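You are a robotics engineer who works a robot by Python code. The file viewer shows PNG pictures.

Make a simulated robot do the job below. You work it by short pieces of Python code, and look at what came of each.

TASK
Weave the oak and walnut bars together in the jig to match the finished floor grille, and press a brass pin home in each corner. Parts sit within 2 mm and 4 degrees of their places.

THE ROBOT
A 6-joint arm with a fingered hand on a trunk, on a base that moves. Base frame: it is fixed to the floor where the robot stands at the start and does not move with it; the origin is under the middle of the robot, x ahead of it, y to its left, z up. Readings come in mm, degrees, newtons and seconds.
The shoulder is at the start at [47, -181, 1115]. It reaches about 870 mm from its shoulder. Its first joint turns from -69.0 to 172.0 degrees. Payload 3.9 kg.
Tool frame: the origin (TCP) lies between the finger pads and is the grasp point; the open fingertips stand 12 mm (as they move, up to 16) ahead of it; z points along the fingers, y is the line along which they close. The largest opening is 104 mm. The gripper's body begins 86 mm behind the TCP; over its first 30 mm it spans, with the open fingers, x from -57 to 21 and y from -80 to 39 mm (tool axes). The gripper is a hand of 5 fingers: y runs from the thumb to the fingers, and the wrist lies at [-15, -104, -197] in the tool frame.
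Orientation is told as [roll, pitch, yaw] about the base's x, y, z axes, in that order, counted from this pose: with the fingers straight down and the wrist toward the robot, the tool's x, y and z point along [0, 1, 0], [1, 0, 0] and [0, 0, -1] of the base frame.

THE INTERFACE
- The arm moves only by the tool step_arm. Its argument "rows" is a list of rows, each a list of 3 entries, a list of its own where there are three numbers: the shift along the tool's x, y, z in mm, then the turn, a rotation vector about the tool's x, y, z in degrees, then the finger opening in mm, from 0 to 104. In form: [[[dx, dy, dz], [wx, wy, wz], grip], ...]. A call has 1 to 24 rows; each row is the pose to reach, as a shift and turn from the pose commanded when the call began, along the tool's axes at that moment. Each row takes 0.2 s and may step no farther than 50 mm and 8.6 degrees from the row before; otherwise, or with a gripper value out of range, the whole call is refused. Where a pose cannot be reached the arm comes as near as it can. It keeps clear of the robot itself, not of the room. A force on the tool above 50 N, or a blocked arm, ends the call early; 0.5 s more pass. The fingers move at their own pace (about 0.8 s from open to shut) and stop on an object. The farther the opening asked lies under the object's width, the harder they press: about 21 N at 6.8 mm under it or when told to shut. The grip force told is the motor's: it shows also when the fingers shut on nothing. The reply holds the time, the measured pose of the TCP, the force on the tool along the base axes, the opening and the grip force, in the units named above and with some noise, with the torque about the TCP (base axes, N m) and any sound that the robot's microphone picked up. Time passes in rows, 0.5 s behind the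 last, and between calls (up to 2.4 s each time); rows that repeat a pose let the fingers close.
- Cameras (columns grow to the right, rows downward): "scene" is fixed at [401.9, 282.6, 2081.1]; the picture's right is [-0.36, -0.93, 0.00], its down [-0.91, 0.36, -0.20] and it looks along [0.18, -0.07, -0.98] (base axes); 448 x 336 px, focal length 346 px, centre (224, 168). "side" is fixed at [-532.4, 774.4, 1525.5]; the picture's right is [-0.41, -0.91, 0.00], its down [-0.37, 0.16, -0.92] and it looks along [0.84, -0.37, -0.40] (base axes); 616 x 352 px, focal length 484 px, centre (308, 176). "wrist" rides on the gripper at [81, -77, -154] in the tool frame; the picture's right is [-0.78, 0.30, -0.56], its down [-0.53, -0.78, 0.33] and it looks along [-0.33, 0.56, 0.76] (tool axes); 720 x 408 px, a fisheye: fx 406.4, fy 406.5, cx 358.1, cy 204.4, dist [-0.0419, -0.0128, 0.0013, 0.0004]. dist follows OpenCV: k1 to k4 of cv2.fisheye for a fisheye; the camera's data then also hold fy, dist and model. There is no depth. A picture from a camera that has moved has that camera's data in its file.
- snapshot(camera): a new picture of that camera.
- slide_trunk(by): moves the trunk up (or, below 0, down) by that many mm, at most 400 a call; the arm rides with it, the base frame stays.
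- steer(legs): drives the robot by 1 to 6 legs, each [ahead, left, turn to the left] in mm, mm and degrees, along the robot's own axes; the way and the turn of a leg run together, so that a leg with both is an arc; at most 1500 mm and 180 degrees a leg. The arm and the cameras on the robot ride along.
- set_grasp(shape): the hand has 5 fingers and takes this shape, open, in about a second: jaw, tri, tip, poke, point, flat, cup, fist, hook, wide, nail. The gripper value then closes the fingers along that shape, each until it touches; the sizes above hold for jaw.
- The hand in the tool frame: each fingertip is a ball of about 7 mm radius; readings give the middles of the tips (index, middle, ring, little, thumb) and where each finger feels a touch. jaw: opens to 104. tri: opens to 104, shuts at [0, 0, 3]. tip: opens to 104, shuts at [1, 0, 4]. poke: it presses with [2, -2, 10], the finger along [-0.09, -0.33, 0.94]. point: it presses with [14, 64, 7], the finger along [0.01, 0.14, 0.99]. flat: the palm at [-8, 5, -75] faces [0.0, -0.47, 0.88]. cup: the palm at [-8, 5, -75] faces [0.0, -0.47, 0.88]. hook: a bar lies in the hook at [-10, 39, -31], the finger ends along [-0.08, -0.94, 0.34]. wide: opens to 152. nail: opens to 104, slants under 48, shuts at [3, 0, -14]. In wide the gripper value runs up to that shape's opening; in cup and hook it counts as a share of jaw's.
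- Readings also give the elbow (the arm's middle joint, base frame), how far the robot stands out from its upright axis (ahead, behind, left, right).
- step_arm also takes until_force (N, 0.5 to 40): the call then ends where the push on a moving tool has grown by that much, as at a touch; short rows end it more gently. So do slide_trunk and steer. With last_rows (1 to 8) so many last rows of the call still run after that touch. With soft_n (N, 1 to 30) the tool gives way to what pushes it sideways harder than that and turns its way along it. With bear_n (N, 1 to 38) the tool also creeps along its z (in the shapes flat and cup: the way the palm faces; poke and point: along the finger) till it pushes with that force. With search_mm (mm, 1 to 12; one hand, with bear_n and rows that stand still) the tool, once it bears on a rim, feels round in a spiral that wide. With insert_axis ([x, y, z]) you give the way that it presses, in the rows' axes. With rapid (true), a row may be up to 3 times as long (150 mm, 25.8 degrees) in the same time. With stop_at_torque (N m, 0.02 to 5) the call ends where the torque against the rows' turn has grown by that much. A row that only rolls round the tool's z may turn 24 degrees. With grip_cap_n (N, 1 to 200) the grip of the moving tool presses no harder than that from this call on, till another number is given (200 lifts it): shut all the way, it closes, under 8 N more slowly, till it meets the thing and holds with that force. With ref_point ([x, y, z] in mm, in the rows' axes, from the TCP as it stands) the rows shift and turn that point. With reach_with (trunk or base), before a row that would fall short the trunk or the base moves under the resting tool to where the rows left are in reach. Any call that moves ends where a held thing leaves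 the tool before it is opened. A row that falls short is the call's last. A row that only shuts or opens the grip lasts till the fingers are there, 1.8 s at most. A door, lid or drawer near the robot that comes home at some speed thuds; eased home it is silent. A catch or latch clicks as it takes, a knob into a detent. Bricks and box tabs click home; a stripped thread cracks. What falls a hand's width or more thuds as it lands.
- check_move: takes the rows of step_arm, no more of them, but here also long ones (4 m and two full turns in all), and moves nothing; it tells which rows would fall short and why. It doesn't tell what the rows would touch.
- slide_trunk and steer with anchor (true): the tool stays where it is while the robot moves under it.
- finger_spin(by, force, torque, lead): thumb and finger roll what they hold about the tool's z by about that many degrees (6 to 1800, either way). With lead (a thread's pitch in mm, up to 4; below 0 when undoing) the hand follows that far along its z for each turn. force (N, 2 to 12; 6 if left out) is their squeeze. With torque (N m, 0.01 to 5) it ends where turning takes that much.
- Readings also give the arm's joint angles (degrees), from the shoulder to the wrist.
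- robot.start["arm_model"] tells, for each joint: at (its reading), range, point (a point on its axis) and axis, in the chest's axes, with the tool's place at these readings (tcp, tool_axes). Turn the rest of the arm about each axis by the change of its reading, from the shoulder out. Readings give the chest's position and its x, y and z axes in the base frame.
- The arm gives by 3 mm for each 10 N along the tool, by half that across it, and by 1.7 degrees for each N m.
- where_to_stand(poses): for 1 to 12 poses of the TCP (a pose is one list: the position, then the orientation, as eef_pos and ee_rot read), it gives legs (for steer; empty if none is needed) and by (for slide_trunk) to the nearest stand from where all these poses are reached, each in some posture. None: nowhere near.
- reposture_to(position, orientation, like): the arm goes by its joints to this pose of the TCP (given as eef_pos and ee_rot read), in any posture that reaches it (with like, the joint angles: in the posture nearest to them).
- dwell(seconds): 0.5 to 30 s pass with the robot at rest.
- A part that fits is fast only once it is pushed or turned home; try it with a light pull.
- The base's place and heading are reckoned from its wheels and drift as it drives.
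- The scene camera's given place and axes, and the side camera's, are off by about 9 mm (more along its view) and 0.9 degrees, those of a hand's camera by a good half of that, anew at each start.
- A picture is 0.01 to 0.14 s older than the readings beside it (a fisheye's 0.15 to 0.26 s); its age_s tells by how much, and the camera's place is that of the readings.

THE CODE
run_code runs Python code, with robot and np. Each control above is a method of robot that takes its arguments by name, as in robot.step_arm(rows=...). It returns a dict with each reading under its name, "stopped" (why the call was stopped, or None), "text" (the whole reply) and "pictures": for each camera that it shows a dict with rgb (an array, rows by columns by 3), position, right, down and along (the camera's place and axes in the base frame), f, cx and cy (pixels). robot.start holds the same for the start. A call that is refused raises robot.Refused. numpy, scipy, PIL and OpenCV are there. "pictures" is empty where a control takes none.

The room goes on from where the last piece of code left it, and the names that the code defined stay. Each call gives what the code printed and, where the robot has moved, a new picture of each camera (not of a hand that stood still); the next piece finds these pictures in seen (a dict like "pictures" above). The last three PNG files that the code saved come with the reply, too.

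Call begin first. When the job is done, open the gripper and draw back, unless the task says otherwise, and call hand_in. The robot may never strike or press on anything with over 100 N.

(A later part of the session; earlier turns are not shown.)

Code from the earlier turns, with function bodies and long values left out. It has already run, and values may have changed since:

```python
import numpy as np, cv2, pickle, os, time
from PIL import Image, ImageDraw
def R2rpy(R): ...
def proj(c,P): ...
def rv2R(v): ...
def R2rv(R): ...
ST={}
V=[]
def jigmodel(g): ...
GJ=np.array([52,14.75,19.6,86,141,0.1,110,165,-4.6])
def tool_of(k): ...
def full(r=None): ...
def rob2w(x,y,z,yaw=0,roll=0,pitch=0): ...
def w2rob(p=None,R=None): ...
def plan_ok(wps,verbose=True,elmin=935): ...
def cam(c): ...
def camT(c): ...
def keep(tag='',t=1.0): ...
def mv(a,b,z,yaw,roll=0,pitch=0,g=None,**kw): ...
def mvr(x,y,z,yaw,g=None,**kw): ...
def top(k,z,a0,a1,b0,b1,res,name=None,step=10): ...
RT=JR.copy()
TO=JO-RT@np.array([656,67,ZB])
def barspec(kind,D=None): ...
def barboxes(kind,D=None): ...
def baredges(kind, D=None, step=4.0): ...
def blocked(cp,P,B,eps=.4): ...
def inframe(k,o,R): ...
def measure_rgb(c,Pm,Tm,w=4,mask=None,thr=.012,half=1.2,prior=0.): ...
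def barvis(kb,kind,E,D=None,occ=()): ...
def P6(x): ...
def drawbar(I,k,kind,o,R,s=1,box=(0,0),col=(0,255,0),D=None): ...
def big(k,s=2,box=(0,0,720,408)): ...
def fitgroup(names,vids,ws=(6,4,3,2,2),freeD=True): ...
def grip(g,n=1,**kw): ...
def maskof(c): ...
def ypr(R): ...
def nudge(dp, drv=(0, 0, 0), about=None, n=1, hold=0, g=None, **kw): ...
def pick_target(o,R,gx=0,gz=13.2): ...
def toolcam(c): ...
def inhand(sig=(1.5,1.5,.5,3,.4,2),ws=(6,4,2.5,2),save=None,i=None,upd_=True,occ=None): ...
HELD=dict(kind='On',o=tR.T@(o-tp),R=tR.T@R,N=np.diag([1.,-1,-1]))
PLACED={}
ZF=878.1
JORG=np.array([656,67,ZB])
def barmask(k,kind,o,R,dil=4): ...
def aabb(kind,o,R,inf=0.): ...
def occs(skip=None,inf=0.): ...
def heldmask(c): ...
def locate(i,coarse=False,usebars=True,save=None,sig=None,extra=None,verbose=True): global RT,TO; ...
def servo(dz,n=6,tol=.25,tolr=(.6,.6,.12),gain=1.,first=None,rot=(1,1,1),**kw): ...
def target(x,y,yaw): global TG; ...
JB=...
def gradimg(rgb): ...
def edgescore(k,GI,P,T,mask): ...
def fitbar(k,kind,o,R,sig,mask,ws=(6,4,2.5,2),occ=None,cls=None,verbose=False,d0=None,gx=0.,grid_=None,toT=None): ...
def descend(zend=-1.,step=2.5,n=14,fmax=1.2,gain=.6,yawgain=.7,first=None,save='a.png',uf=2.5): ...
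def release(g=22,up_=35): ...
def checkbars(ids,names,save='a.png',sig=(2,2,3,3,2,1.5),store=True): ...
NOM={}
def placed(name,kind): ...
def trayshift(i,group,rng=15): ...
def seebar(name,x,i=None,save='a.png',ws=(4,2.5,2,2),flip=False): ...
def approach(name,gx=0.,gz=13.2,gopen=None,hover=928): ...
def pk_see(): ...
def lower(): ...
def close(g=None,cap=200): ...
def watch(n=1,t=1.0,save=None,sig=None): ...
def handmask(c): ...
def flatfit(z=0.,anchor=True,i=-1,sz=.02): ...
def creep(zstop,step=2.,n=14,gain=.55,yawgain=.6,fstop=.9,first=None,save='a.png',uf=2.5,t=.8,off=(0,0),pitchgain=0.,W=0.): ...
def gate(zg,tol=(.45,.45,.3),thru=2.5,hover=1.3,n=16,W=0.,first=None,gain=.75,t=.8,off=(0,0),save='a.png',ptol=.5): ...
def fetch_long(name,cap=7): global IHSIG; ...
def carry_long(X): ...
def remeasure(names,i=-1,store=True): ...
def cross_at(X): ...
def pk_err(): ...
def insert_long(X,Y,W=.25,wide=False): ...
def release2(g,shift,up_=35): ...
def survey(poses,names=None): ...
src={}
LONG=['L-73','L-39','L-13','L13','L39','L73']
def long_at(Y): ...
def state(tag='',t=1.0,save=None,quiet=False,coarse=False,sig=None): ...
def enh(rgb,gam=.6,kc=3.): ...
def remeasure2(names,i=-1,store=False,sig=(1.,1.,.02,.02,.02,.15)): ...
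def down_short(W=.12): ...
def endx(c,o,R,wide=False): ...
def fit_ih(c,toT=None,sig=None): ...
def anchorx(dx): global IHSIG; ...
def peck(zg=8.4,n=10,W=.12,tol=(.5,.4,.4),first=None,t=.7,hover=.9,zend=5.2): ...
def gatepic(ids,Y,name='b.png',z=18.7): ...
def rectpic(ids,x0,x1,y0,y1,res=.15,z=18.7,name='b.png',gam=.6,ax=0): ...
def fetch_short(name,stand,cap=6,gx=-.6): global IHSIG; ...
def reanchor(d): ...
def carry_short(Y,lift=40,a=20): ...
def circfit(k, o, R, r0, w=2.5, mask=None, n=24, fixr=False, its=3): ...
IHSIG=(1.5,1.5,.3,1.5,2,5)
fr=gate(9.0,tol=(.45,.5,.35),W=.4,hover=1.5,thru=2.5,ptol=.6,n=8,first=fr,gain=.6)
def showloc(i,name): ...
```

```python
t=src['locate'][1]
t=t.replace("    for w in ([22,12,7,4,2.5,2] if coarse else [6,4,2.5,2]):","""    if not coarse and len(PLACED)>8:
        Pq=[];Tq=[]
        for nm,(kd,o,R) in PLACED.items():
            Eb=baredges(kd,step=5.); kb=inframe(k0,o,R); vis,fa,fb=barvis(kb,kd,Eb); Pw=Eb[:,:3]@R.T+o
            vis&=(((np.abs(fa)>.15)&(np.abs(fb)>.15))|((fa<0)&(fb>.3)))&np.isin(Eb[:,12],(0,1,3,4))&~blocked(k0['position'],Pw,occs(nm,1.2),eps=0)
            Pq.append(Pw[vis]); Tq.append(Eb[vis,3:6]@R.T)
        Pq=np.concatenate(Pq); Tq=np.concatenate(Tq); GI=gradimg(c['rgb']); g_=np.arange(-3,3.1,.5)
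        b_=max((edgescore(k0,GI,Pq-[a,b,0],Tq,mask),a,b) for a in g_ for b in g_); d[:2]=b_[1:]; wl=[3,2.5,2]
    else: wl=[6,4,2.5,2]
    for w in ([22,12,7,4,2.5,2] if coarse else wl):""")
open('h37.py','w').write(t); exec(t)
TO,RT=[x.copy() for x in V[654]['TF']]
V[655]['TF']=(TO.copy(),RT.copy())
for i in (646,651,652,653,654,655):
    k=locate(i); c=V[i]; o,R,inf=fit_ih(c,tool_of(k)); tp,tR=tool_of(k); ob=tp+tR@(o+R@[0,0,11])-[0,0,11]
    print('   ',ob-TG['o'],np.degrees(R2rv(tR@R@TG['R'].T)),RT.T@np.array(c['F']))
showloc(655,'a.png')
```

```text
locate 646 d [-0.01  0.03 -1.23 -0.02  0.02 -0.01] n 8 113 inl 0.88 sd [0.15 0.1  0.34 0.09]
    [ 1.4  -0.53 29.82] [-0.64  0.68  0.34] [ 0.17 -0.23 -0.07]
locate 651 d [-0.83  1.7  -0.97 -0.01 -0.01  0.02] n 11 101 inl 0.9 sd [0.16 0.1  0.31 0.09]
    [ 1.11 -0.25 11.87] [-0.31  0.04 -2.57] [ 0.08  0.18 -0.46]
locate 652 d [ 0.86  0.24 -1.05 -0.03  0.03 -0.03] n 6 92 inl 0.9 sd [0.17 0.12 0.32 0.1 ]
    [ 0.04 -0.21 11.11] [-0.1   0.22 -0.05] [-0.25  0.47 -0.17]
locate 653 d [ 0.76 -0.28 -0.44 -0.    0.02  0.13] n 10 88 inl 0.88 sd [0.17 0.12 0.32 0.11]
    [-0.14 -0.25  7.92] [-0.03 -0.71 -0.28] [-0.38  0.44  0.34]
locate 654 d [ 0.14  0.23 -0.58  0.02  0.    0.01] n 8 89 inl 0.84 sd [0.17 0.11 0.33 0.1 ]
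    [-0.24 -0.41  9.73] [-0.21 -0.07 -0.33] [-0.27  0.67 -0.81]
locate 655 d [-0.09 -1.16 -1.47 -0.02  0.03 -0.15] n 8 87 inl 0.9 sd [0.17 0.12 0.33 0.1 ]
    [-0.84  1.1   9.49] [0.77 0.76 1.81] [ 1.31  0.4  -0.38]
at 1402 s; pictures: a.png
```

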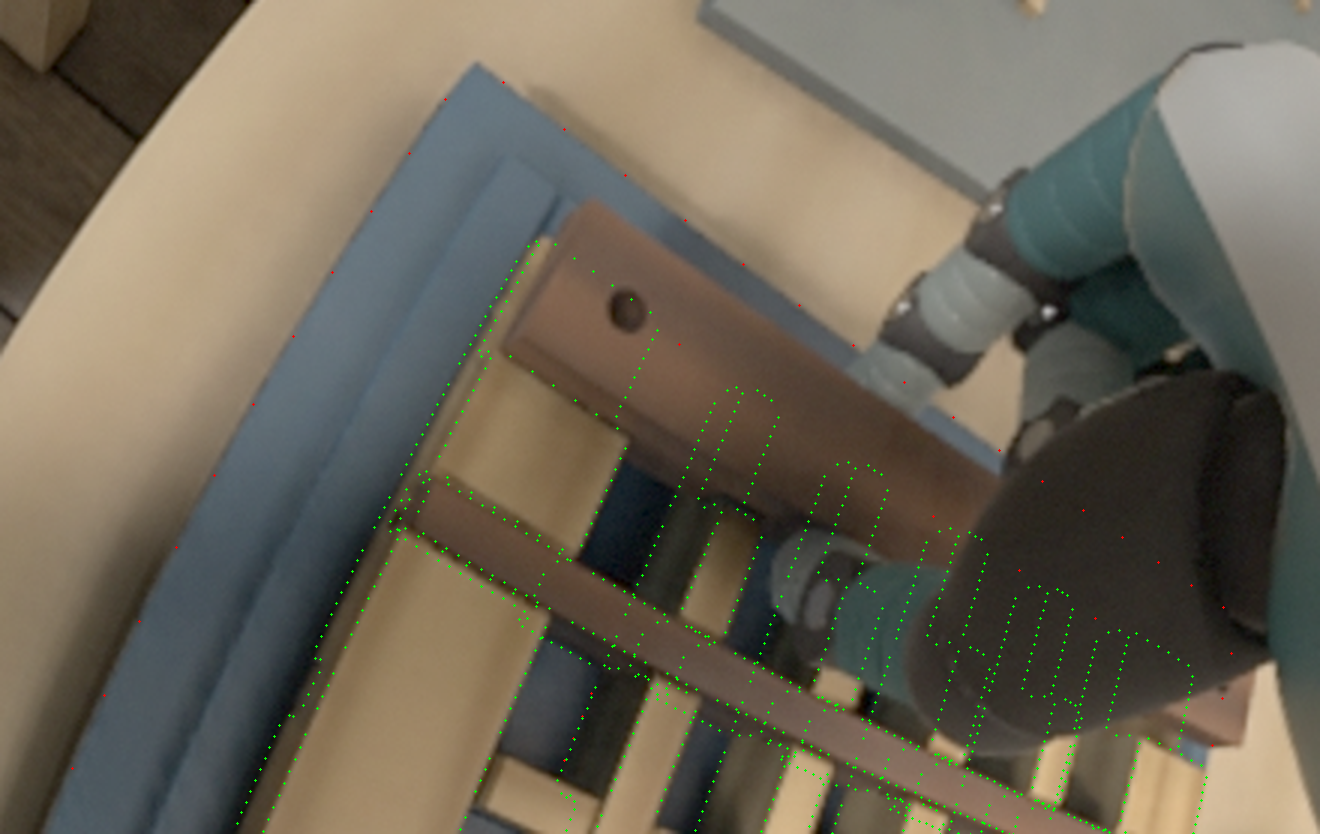

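```python
target(0.15,128+.5,180.15)
fr=gate(9.0,tol=(.5,.45,.35),W=.4,hover=1.3,thru=2.5,ptol=.6,n=8,gain=.6)
```

```text
656 err [-0.9   0.94  9.56] rot [0.65 0.7  1.76] | ih [-0.38 -0.61  0.39  1.64] 0.86 jig 0.83 F [1.56 0.68 0.07]
657 err [-0.23 -0.32 10.18] rot [ 1.27 -0.96 -0.29] | ih [-0.31 -0.63 -0.08  0.88] 0.78 jig 0.89 F [ 1.1  -0.28  0.08]
  go
658 err [-1.02 -0.43  7.64] rot [ 1.46 -3.42 -0.81] | ih [ 0.49 -0.5  -0.34  0.35] 0.84 jig 0.84 F [ 0.24 -0.11 -0.09]
  go
659 err [-1.38 -0.05  4.96] rot [-0.09 -0.75  1.02] | ih [ 0.91 -0.3   1.16  2.18] 0.79 jig 0.88 F [0.   0.43 0.37]
  through
at 1407 s; pictures: scene, wrist, side, a.png
```

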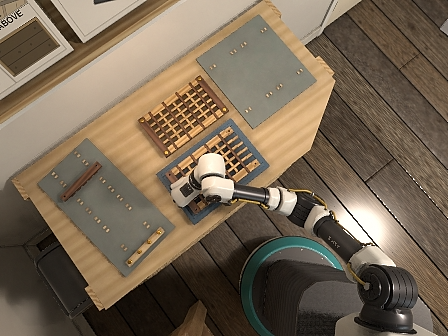

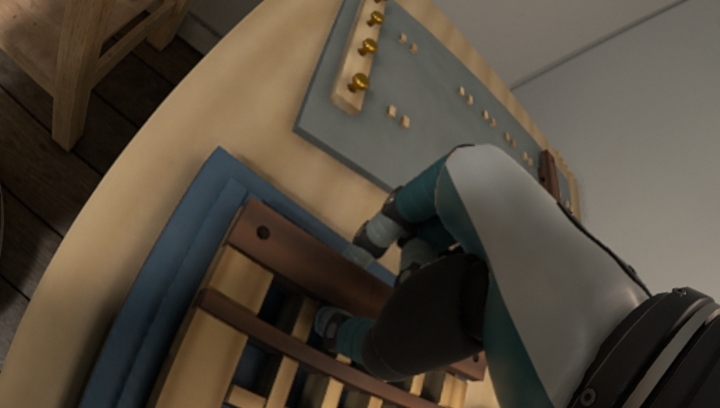

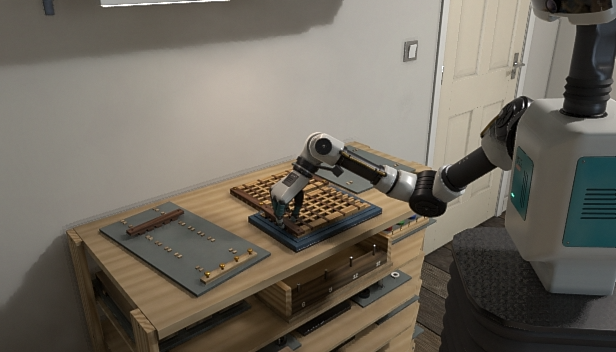

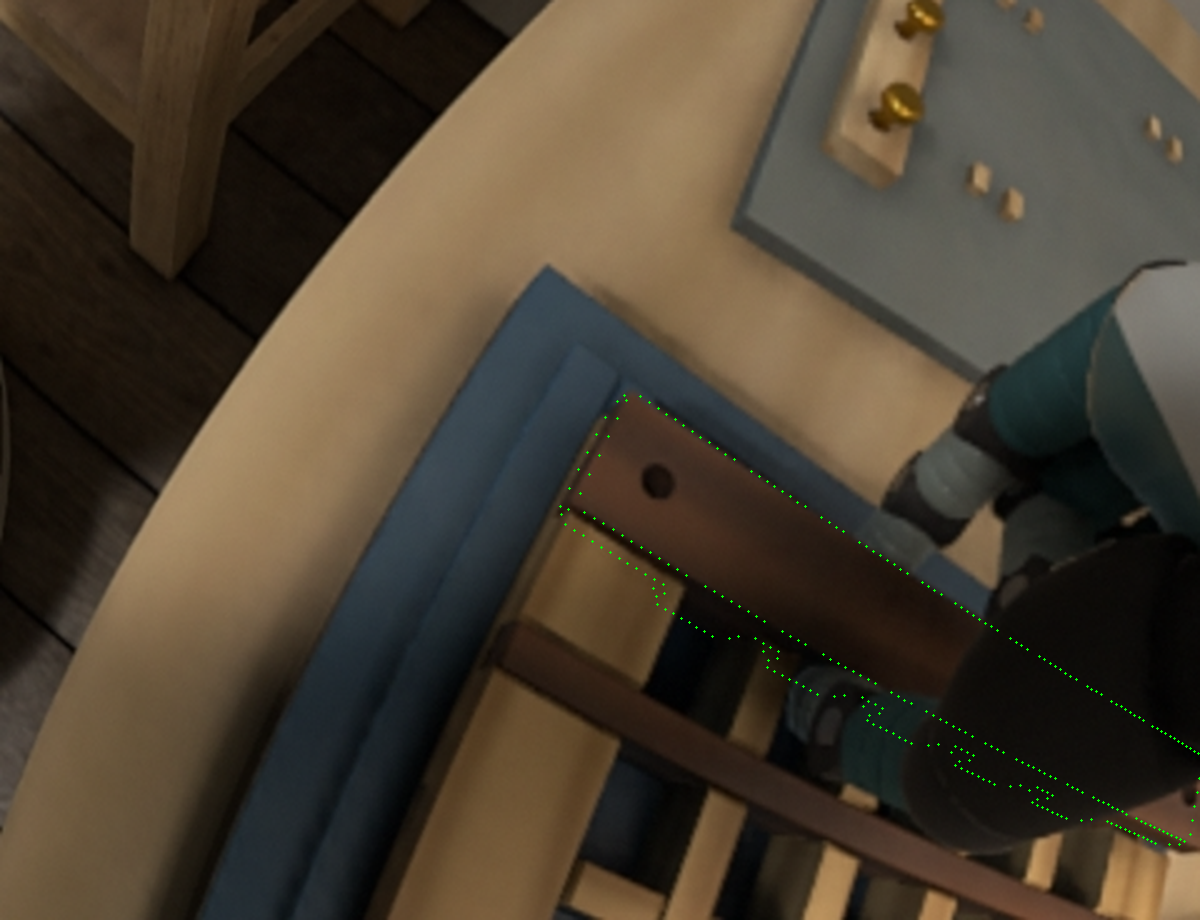

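```python
def fit_ih(c,toT=None,sig=None):
    occ=None
    if toT is not None: occ=np.concatenate([JB+[-.6,-.6,0,.6,.6,.6],occs(inf=.5)])
    o0,R0=HELD['a']; sg=np.array(IHSIG if sig is None else sig,float); kw=dict(gx=HELD.get('gx',0),occ=occ,toT=toT); k=toolcam(c); m=maskof(c); best=None
    for p0 in (0,2,4,6,-2):
        o,R,inf=fitbar(k,HELD['kind'],o0,R0,sg,m,ws=(3,2.5,2,2),grid_=GR_W,d0=[0,0,0,0,p0,0],**kw); s=inf['inl']*inf['n']
        for hx in (73,-73):
            h=circfit(k,o+R@[hx,0,18.7],R,3.05,w=2,fixr=True,its=1)
            if h is not None: s+=h[2]*np.exp(-.5*(np.linalg.norm(h[0])/.7)**2)
        if best is None or s>best[0]: best=(s,o,R,inf)
    _,o,R,inf=best; HELD['o'],HELD['R']=o,R; return o,R,inf
GR_W=[np.array([0,b,0,0,0,y]) for b in (-1.2,-.6,0,.6) for y in np.arange(-4,4.1,.8)]
IHSIG=(1.,1.5,.3,1.5,5,5)
for i in (657,658,659):
    c=V[i]; k=c['kT']; o,R,inf=fit_ih(c,tool_of(k)); tp,tR=tool_of(k); ob=tp+tR@(o+R@[0,0,11])-[0,0,11]
    print(i,inf['d'],inf['n'],inf['inl'],ob-TG['o'],np.degrees(R2rv(tR@R@TG['R'].T)))
kk=dict(toolcam(c),rgb=(255*(c['rgb']/255.)**.6).astype(np.uint8)); box=(200,170,520,408); I=big(kk,4,box); drawbar(I,kk,'Ww',o,R,4,box[:2]); I.save('a.png')
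```

```text
657 [-0.06 -0.59 -0.07  0.36 -1.55  1.45] 83 0.84 [-0.52 -0.11  9.5 ] [0.83 0.34 0.29]
658 [ 0.48 -0.51  0.02 -0.38  2.25  0.33] 62 0.85 [-1.01 -0.42  7.63] [ 1.49 -3.46 -0.83]
659 [-0.22 -0.58 -0.03 -0.23  2.95  0.78] 59 0.95 [-0.19 -0.39  6.58] [ 1.29 -4.09 -0.4 ]
at 1407 s; pictures: a.png
```

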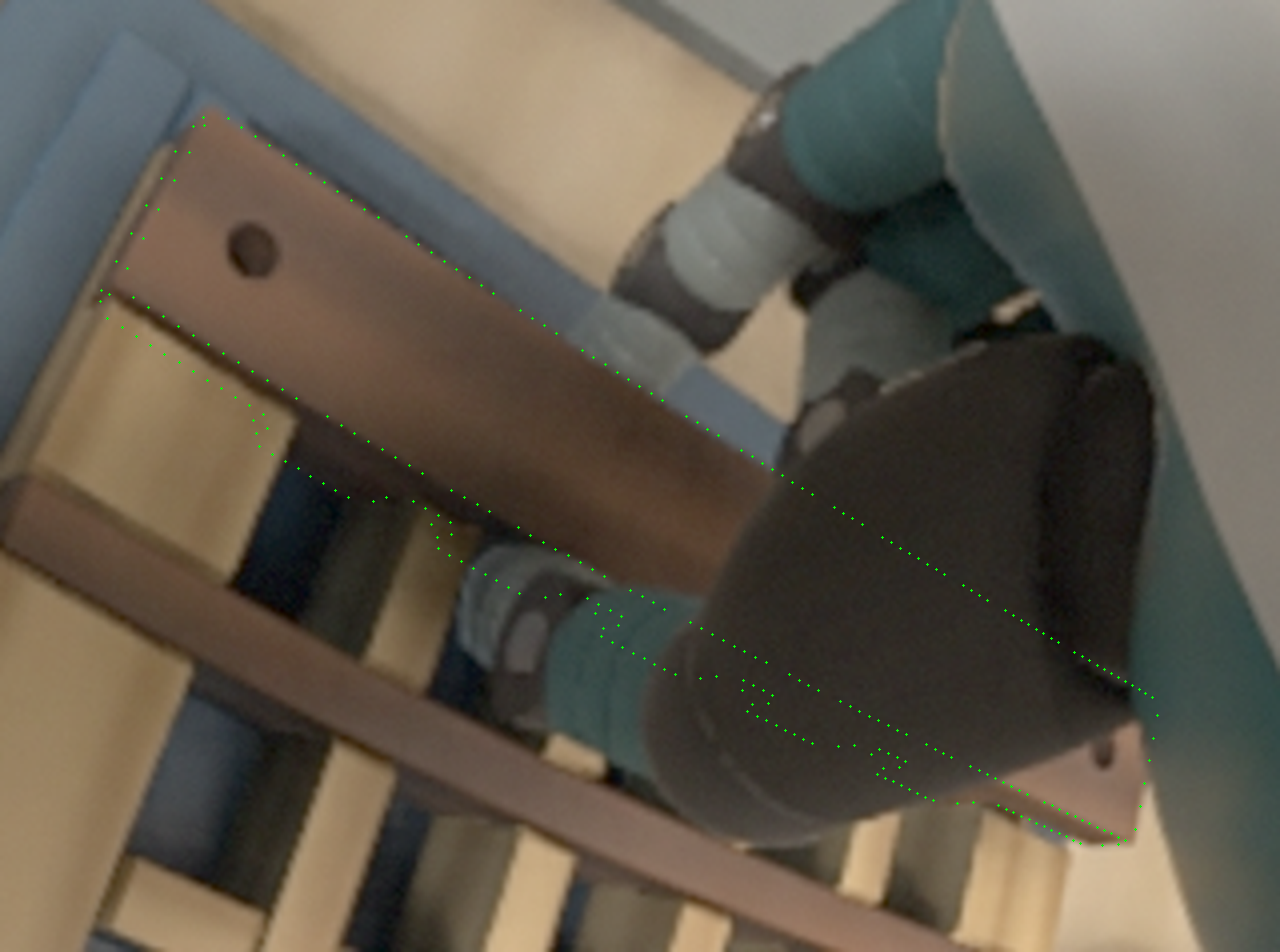

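```python
remeasure2(LONG+['W90'],sig=(.3,1.,.02,.02,.02,.05))
rectpic([645,652,659],-92,92,60,122,res=.125)
for n in LONG: print(n,(PLACED[n][1]-NOM[n][0])[:2],round(np.degrees(R2rv(PLACED[n][2]@NOM[n][1].T))[2],2))
```

```text
L-73 [-0.3  -0.24] -0.08 n 43 0.95 sd [0.08 0.11 0.05]
   L-39 [ 0.   -0.56] 0.03 n 24 0.92 sd [0.11 0.14 0.05]
   L-13 [ 0.22 -0.57] 0.09 n 16 0.94 sd [0.13 0.15 0.05]
   L13 [ 0.27 -0.56] 0.01 n 7 0.86 sd [0.27 0.16 0.05]
   L39 [ 0.69 -0.56] 0.25 n 5 1.0 sd [0.26 0.3  0.05]
   L73 [0.67 0.53] 0.12 n 8 1.0 sd [0.25 0.3  0.05]
   W90 [0.43 0.1 ] -0.07 n 47 0.96 sd [0.05 0.14 0.04]
L-73 [-0.38  0.12] -0.08
L-39 [ 0.34 -0.44] 0.02
L-13 [ 0.28 -0.42] 0.09
L13 [ 0.28 -0.42] 0.01
L39 [ 0.52 -0.56] 0.25
L73 [0.4  0.53] 0.12
at 1407 s; pictures: b.png
```

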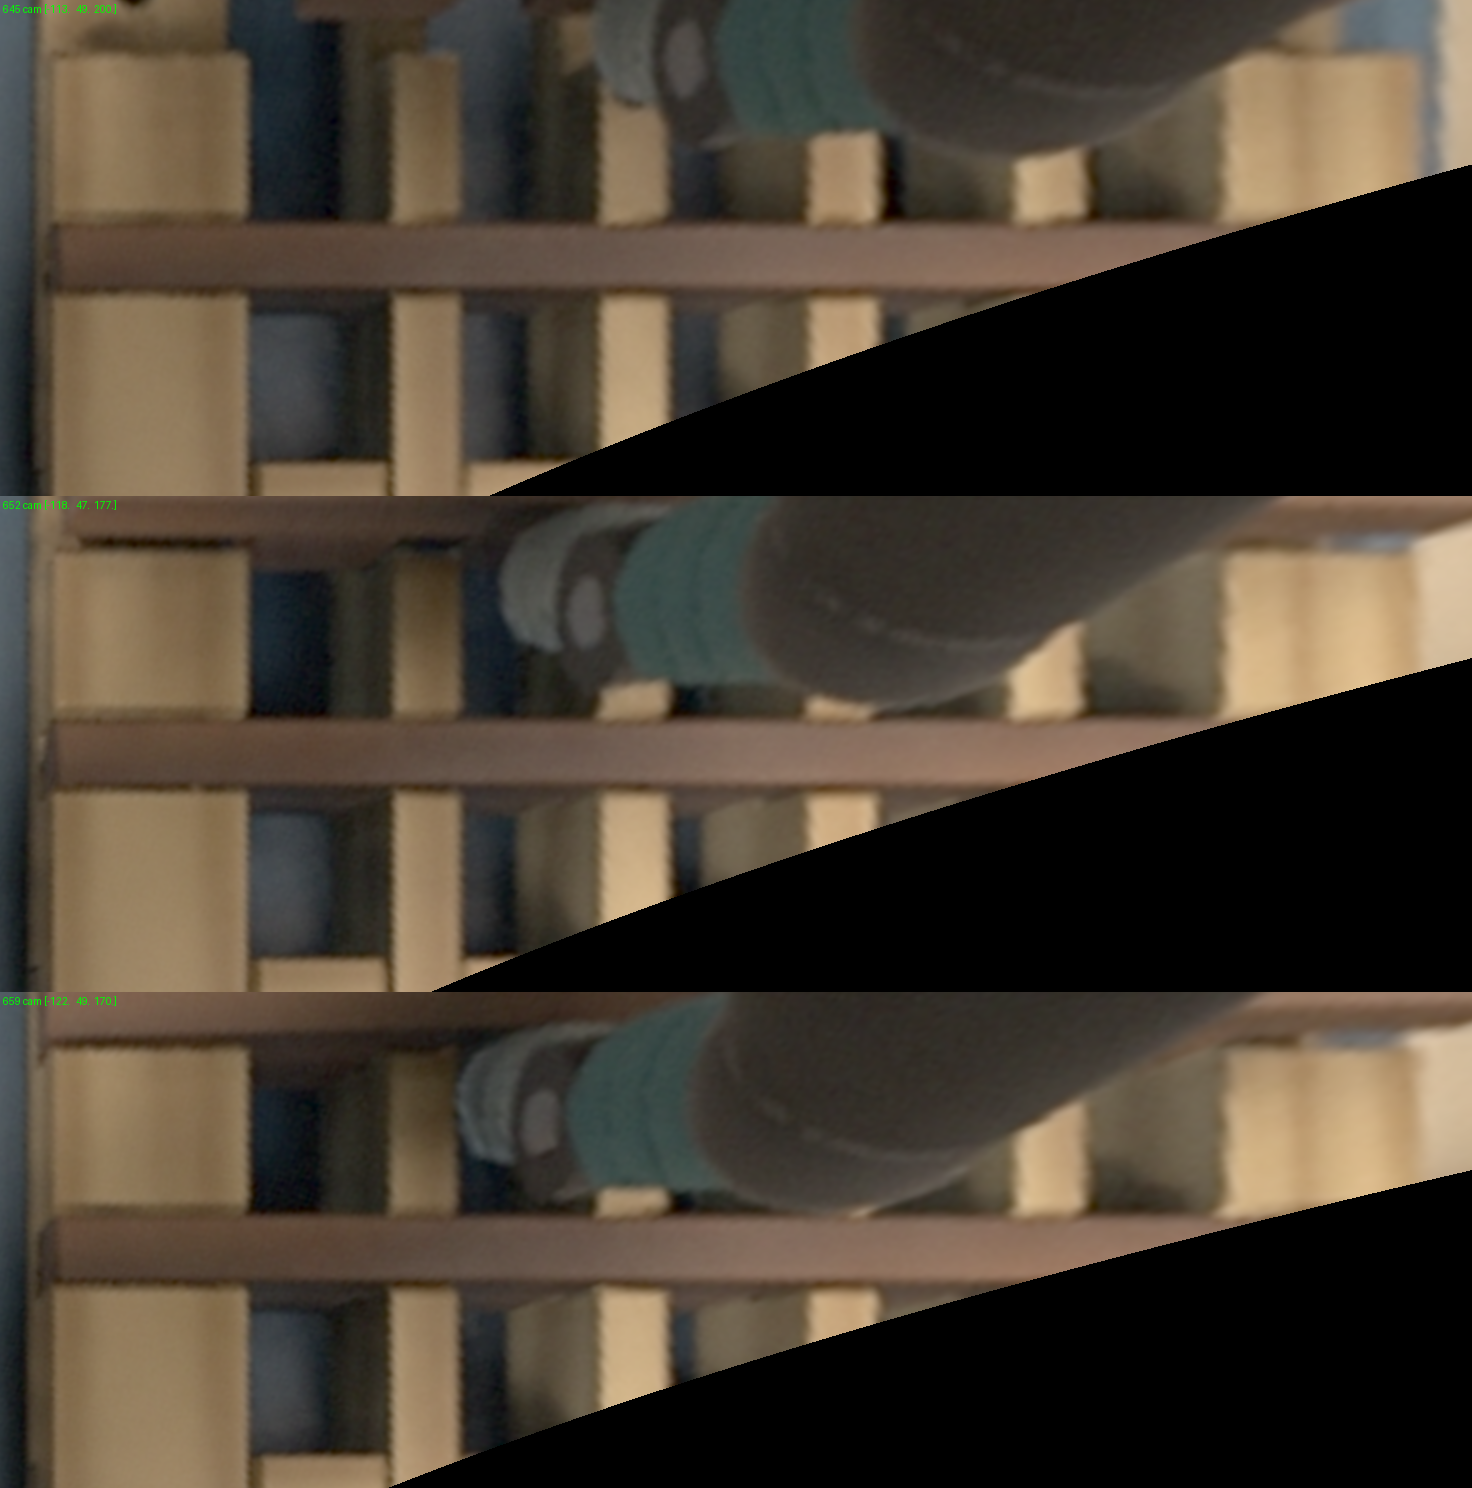

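```python
r=nudge([-.55,.25,0.2],about=ST['bar'][0],until_force=3); print(r['stopped'])
fr=state(save='a.png',t=.7)
```

```text
None
660 err [-0.81 -0.45  6.7 ] rot [ 1.28 -4.35 -0.54] | ih [ 0.41 -0.54 -0.22  0.65] 0.95 jig 0.86 F [-0.08  0.63  0.12]
at 1408 s; pictures: scene, wrist, side, a.png
```

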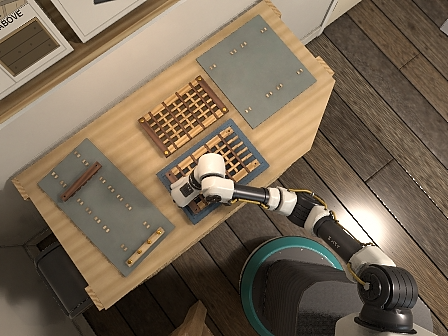

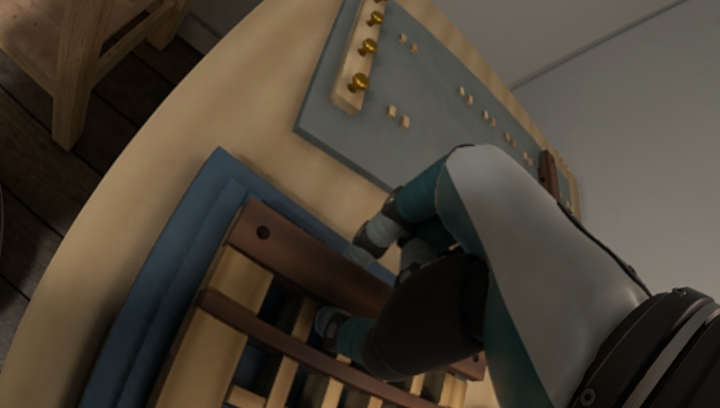

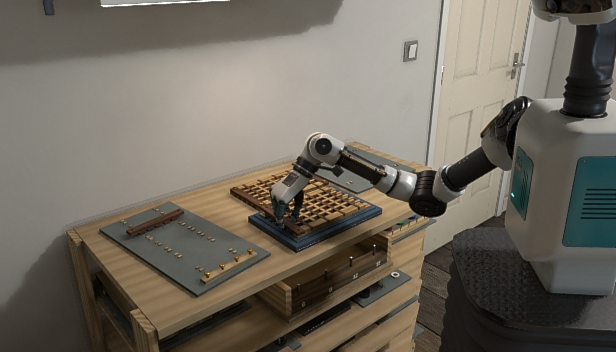

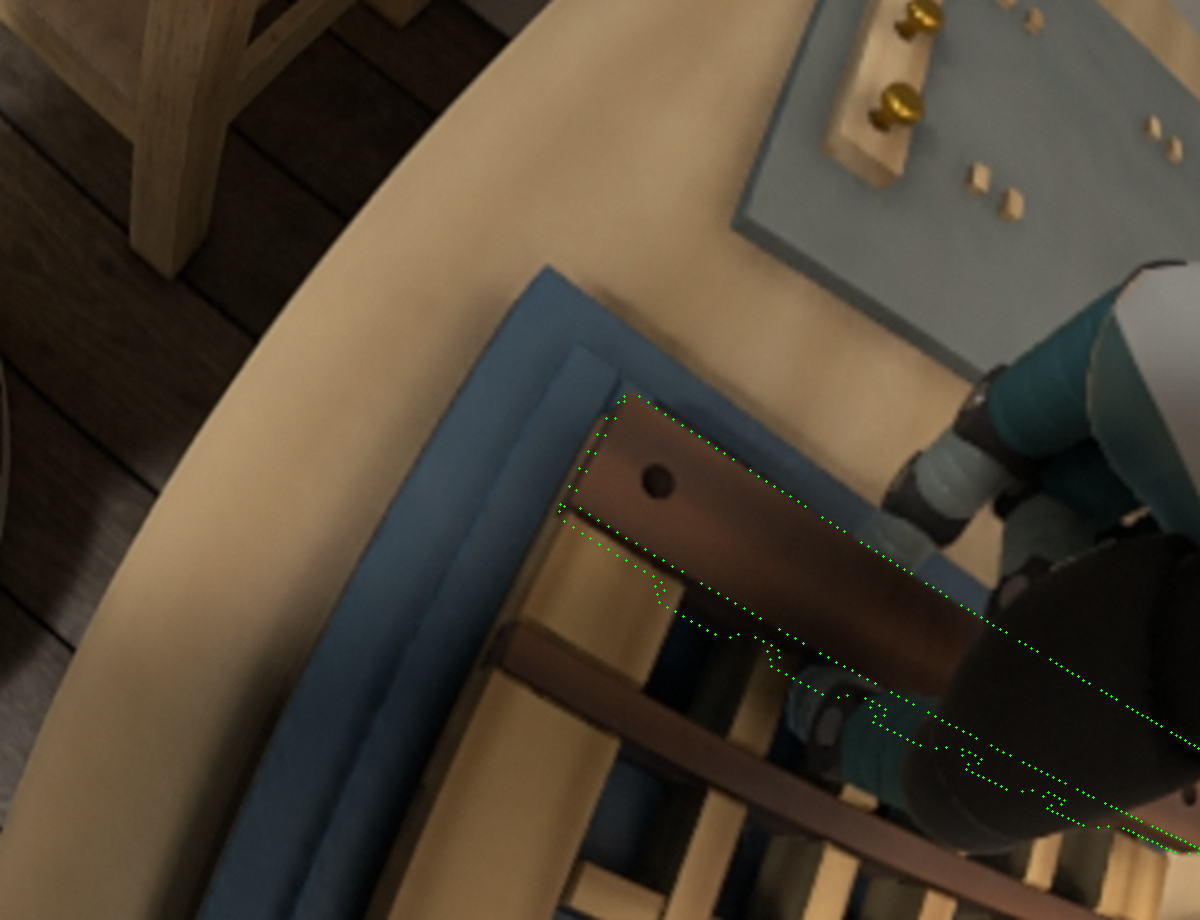

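```python
open('h38.py','w').write('''
def fit_ihw(c,toT=None,sig=None):
    occ=None
    if toT is not None: occ=np.concatenate([JB+[-.6,-.6,0,.6,.6,.6],occs(inf=.5)])
    o0,R0=HELD['a']; sg=np.array(IHSIG if sig is None else sig,float); kw=dict(gx=HELD.get('gx',0),occ=occ,toT=toT); k=toolcam(c); m=maskof(c); best=None
    for p0 in PGRID:
        o,R,inf=fitbar(k,HELD['kind'],o0,R0,sg,m,ws=(3,2.5,2,2),grid_=GR_W,d0=[0,0,0,0,p0,0],**kw); s=inf['inl']*inf['n']
        for hx in (73,-73):
            h=circfit(k,o+R@[hx,0,18.7],R,3.05,w=2,fixr=True,its=1)
            if h is not None: s+=h[2]*np.exp(-.5*(np.linalg.norm(h[0])/.7)**2)
        if best is None or s>best[0]: best=(s,o,R,inf)
    _,o,R,inf=best
    for it in range(2):
        h=circfit(k,o+R@[73,0,18.7],R,3.1)
        if h is None or h[2]<12: break
        dx=inf['d'][0]+h[0][0]; d0=inf['d'].copy(); d0[0]=0; sg[0]=.03
        o,R,inf=fitbar(k,HELD['kind'],o0+R0@[dx,0,0],R0,sg,m,ws=(2,2),d0=d0,**kw); inf['d'][0]+=dx
    HELD['o'],HELD['R']=o,R; return o,R,inf
PGRID=(0,2,4,6,-2)
''')
exec(open('h38.py').read()); fit_ih=fit_ihw
for i in (652,653,654,656,657,658,659,660):
    c=V[i]; k=c['kT']; o,R,inf=fit_ih(c,tool_of(k)); tp,tR=tool_of(k); ob=tp+tR@(o+R@[0,0,11])-[0,0,11]
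    print(i,inf['d'],inf['n'],inf['inl'],ob-[656,67+128,ZF],np.degrees(R2rv(tR@R@rv2R([0,0,np.pi]).T)),RT.T@np.array(c['F']))
```

```text
652 [-0.17 -0.86 -0.14  0.83 -0.84 -0.21] 85 0.88 [ 0.52  0.32 10.87] [ 0.23  0.18 -0.02] [-0.25  0.47 -0.17]
653 [-0.18 -1.26 -0.23  0.74  0.22 -0.51] 70 0.81 [0.32 0.28 7.68] [ 0.29 -0.8  -0.27] [-0.38  0.44  0.34]
654 [-0.16 -1.14 -0.14  1.16 -0.6  -0.5 ] 89 0.76 [0.24 0.06 9.54] [-0.11 -0.07 -0.27] [-0.27  0.67 -0.81]
656 [-0.71 -0.77 -0.22  0.14 -1.22  1.56] 81 0.83 [-0.42  1.59  9.33] [0.91 0.6  1.84] [1.56 0.68 0.07]
657 [-0.38 -0.71 -0.28  0.14 -1.53  1.43] 79 0.85 [-0.04  0.51  9.31] [1.06 0.31 0.42] [ 1.1  -0.27  0.08]
658 [ 0.26 -0.57 -0.05 -0.5   2.25  0.35] 60 0.9 [-0.64  0.15  7.57] [ 1.61 -3.46 -0.67] [ 0.24 -0.11 -0.09]
659 [ 0.48 -0.57 -0.03 -0.38  3.15  0.68] 58 0.93 [-0.75  0.08  6.66] [ 1.43 -4.29 -0.34] [0.   0.43 0.37]
660 [ 0.47 -0.49  0.02 -0.06  3.05  0.7 ] 59 0.93 [-0.73  0.01  6.66] [ 1.11 -4.19 -0.35] [-0.08  0.63  0.12]
at 1408 s; pictures: none, as the robot has not moved
```

```python
target(0.3,128+.3,180.05)
r=nudge([1.3,.3,0.6],about=ST['bar'][0],until_force=3); print(r['stopped'])
fr=state(save='a.png',t=.7)
```

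```text
None
661 err [ 0.45 -0.1   5.48] rot [ 1.39 -2.53 -0.54] | ih [ 0.23 -0.63 -0.22  0.48] 0.87 jig 0.9 F [-0.25 -0.17 -0.21]
at 1410 s; pictures: scene, wrist, side, a.png
```

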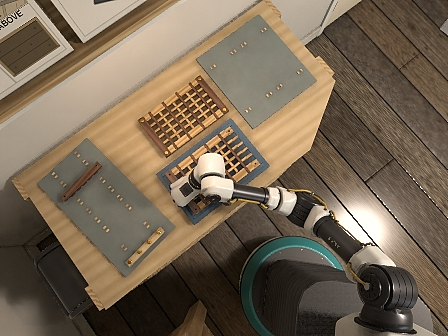

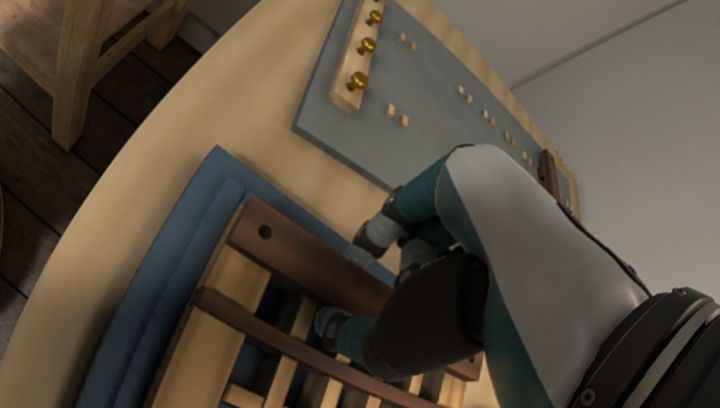

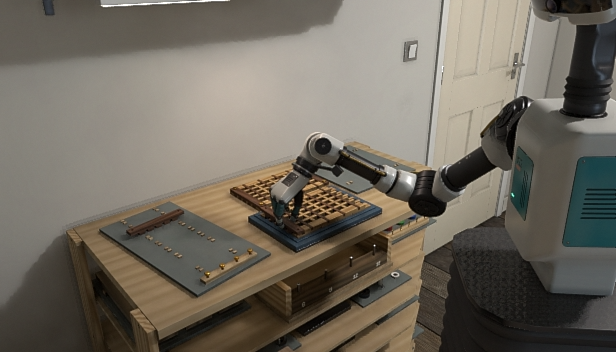

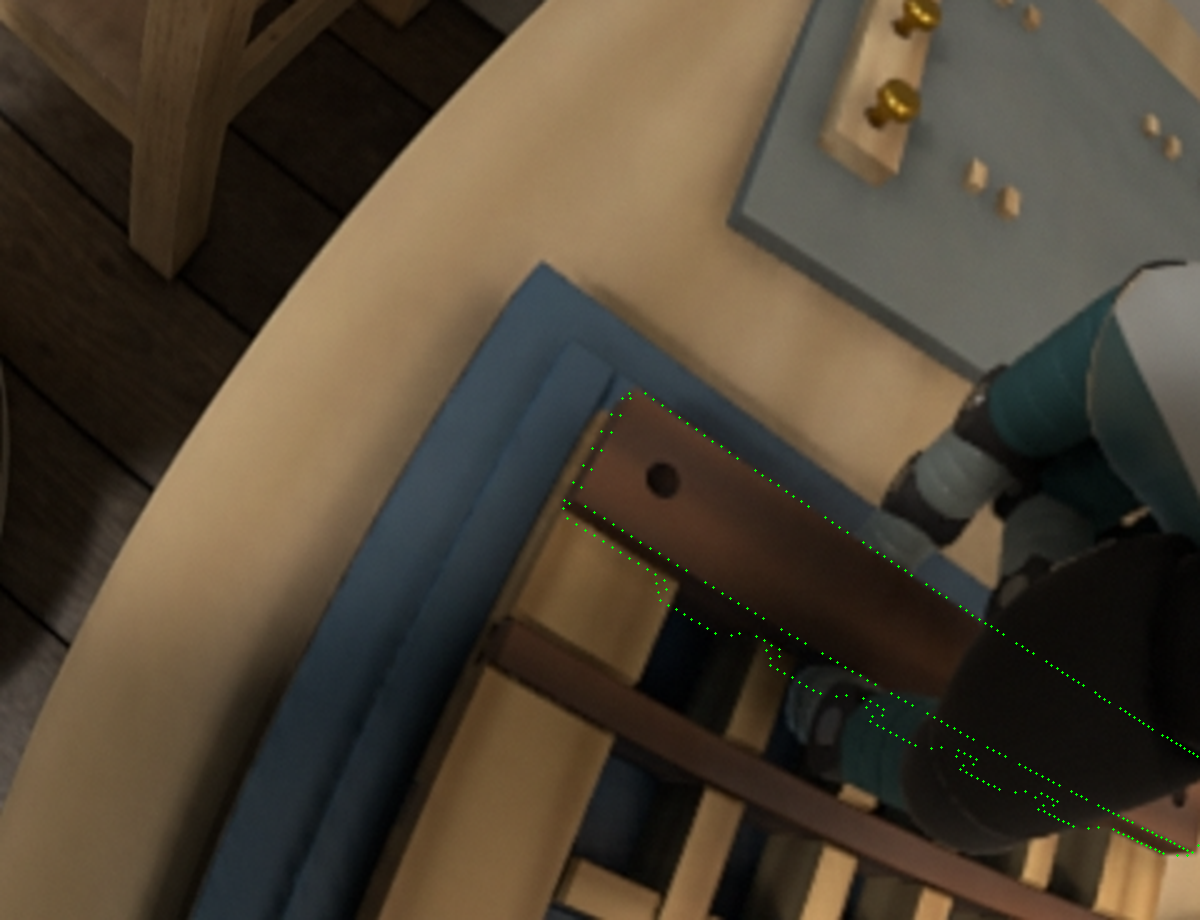

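```python
r=nudge([0,.2,-.5],[-.7,1.2,.6],about=ST['bar'][0],until_force=3); print(r['stopped'])
fr=state(save='a.png',t=.7)
```

```text
None
662 err [ 0.11 -0.3   5.85] rot [ 0.69 -1.87 -0.23] | ih [ 0.07 -0.66 -0.23  0.31] 0.91 jig 0.92 F [-0.18  0.65 -0.5 ]
at 1411 s; pictures: scene, wrist, side, a.png
```

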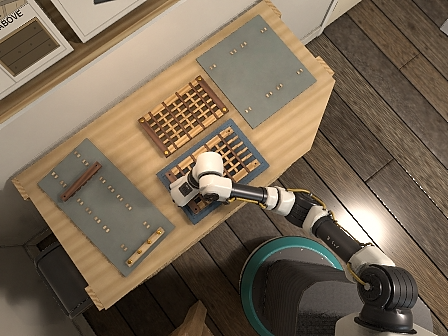

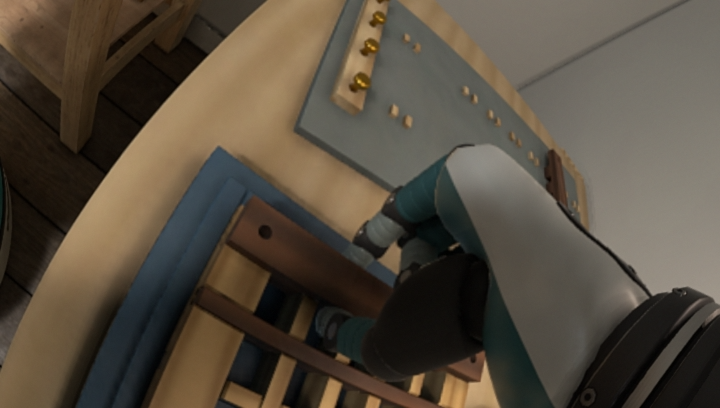

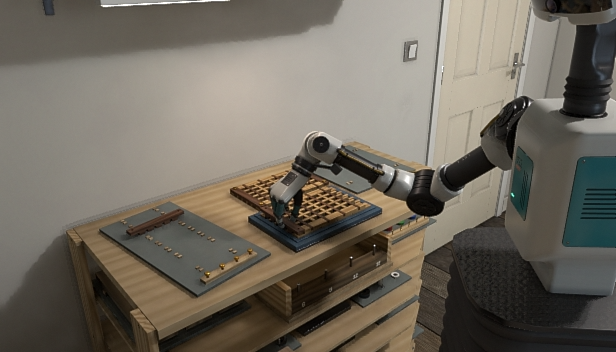

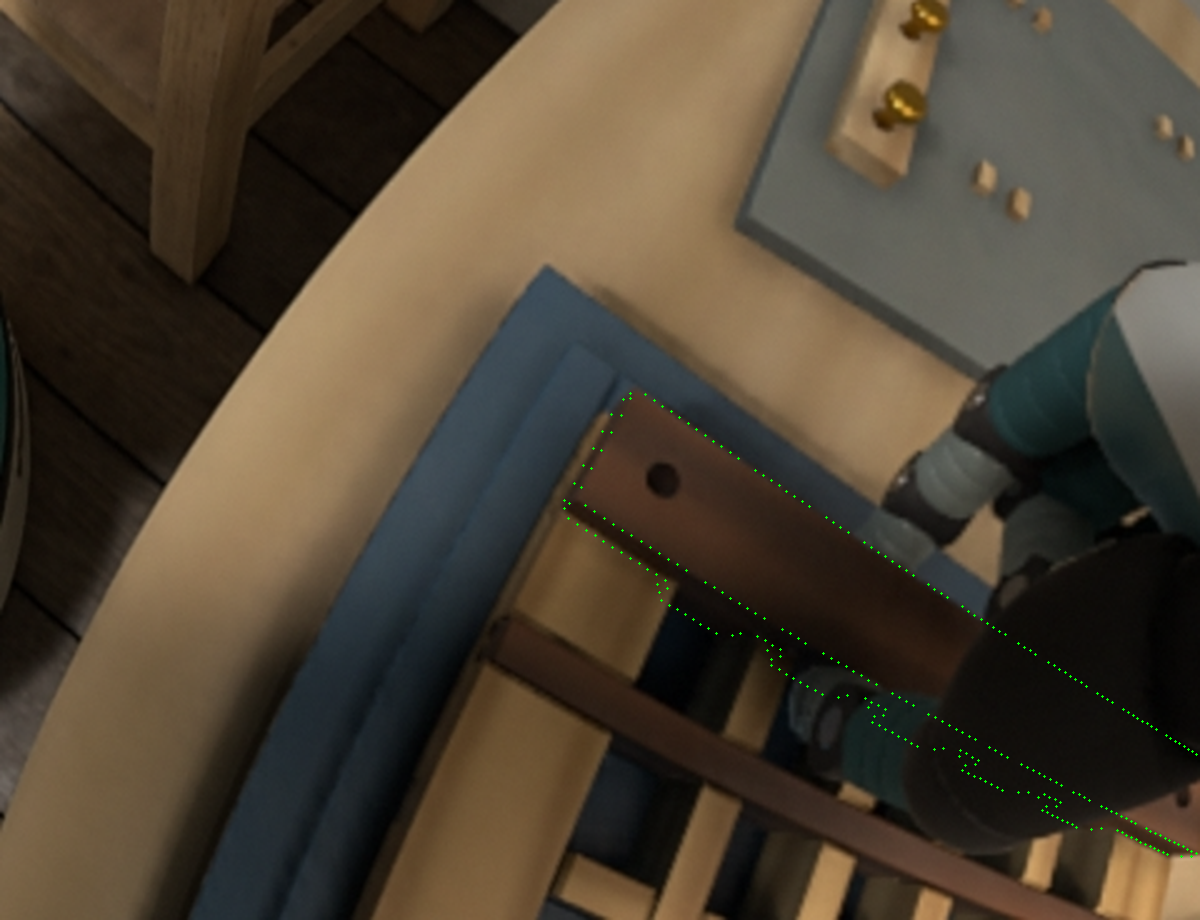

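```python
r=nudge([0,.35,-1.3],[0,.6,.2],about=ST['bar'][0],until_force=3); print(r['stopped'])
fr=state(save='a.png',t=.7)
```

```text
None
663 err [0.25 0.08 5.14] rot [ 0.67  0.12 -0.21] | ih [ 0.07 -0.6  -0.26 -0.16] 0.9 jig 0.9 F [-0.48 -0.31 -0.31]
at 1412 s; pictures: scene, wrist, side, a.png
```

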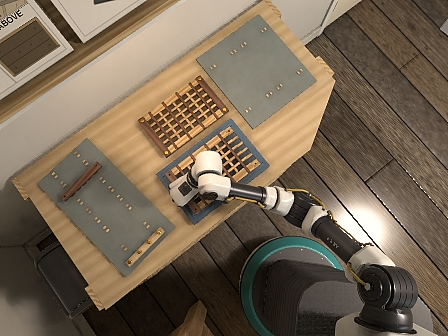

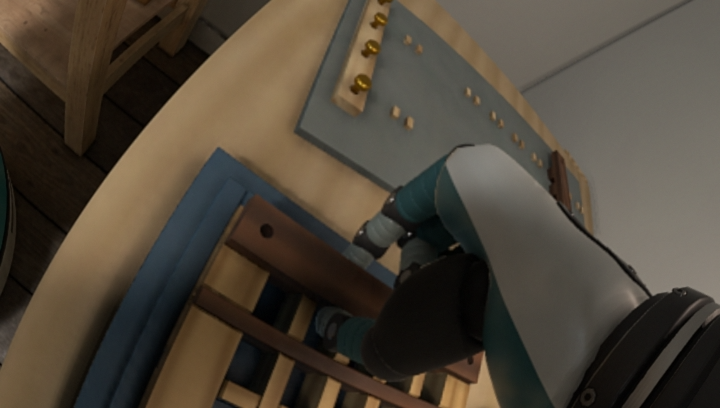

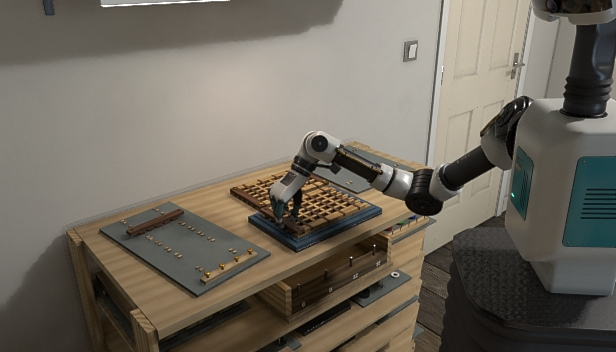

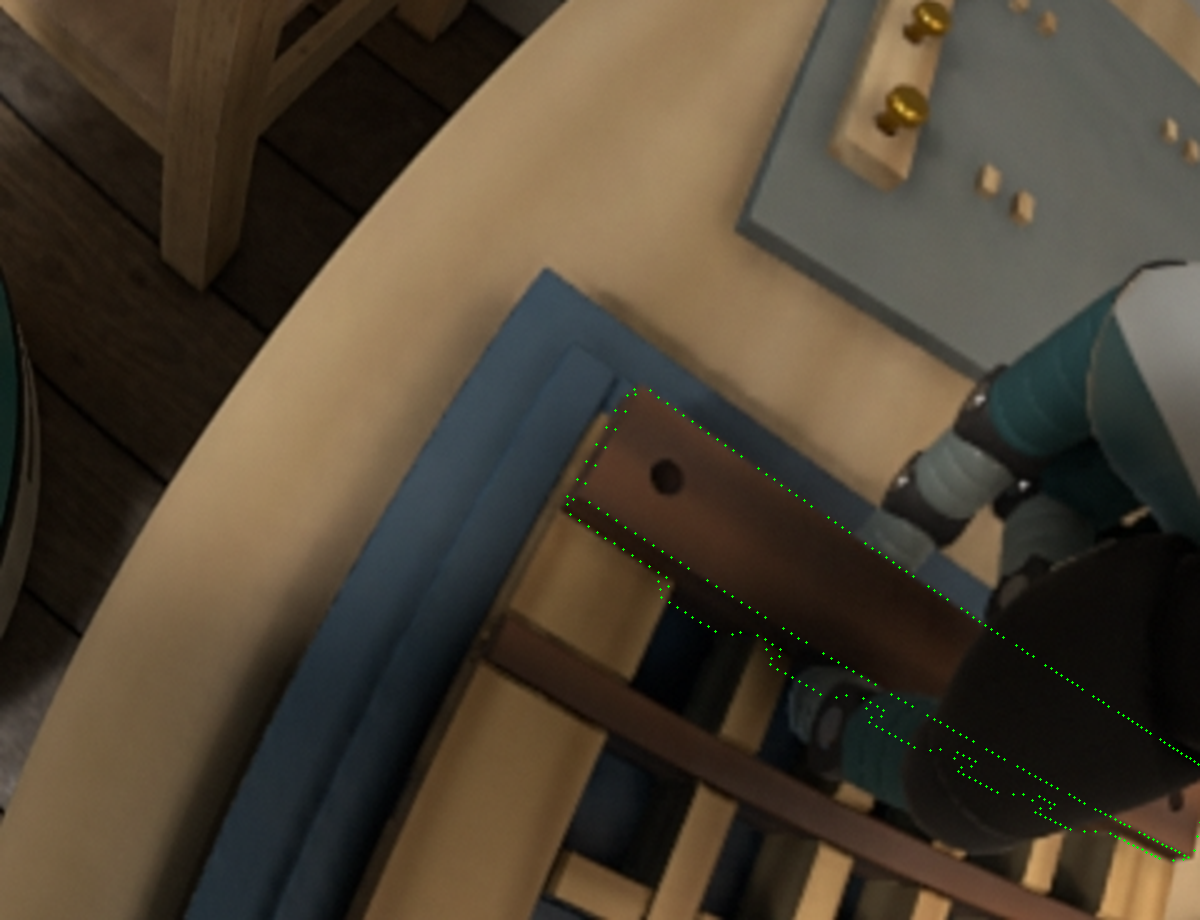

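```python
target(0.2,128+.15,180.05)
fr=creep(1.8,step=1.5,W=.4,fstop=1.3,gain=.5,yawgain=.4,n=4,pitchgain=.3)
```

```text
664 err [0.38 0.25 5.11] rot [ 0.81  0.13 -0.22] | ih [ 0.04 -0.63 -0.4  -0.16] 0.91 jig 0.87 F [-0.49 -0.35 -0.32]
665 err [-0.29  0.53  4.06] rot [ 0.64 -1.02  0.02] | ih [-0.01 -0.6  -0.28  0.1 ] 0.9 jig 0.85 F [ 0.2   0.36 -0.22]
666 err [-0.44  0.1   3.09] rot [ 0.31 -0.61  0.03] | ih [ 0.01 -0.57 -0.29  0.14] 0.9 jig 0.81 F [0.2  0.28 0.31]
667 err [-0.27  0.3   1.88] rot [ 0.64 -0.35 -0.06] | ih [-0.05 -0.75 -0.71  0.05] 0.93 jig 0.78 F [0.02 0.36 0.59]
at 1418 s; pictures: scene, wrist, side, a.png
```

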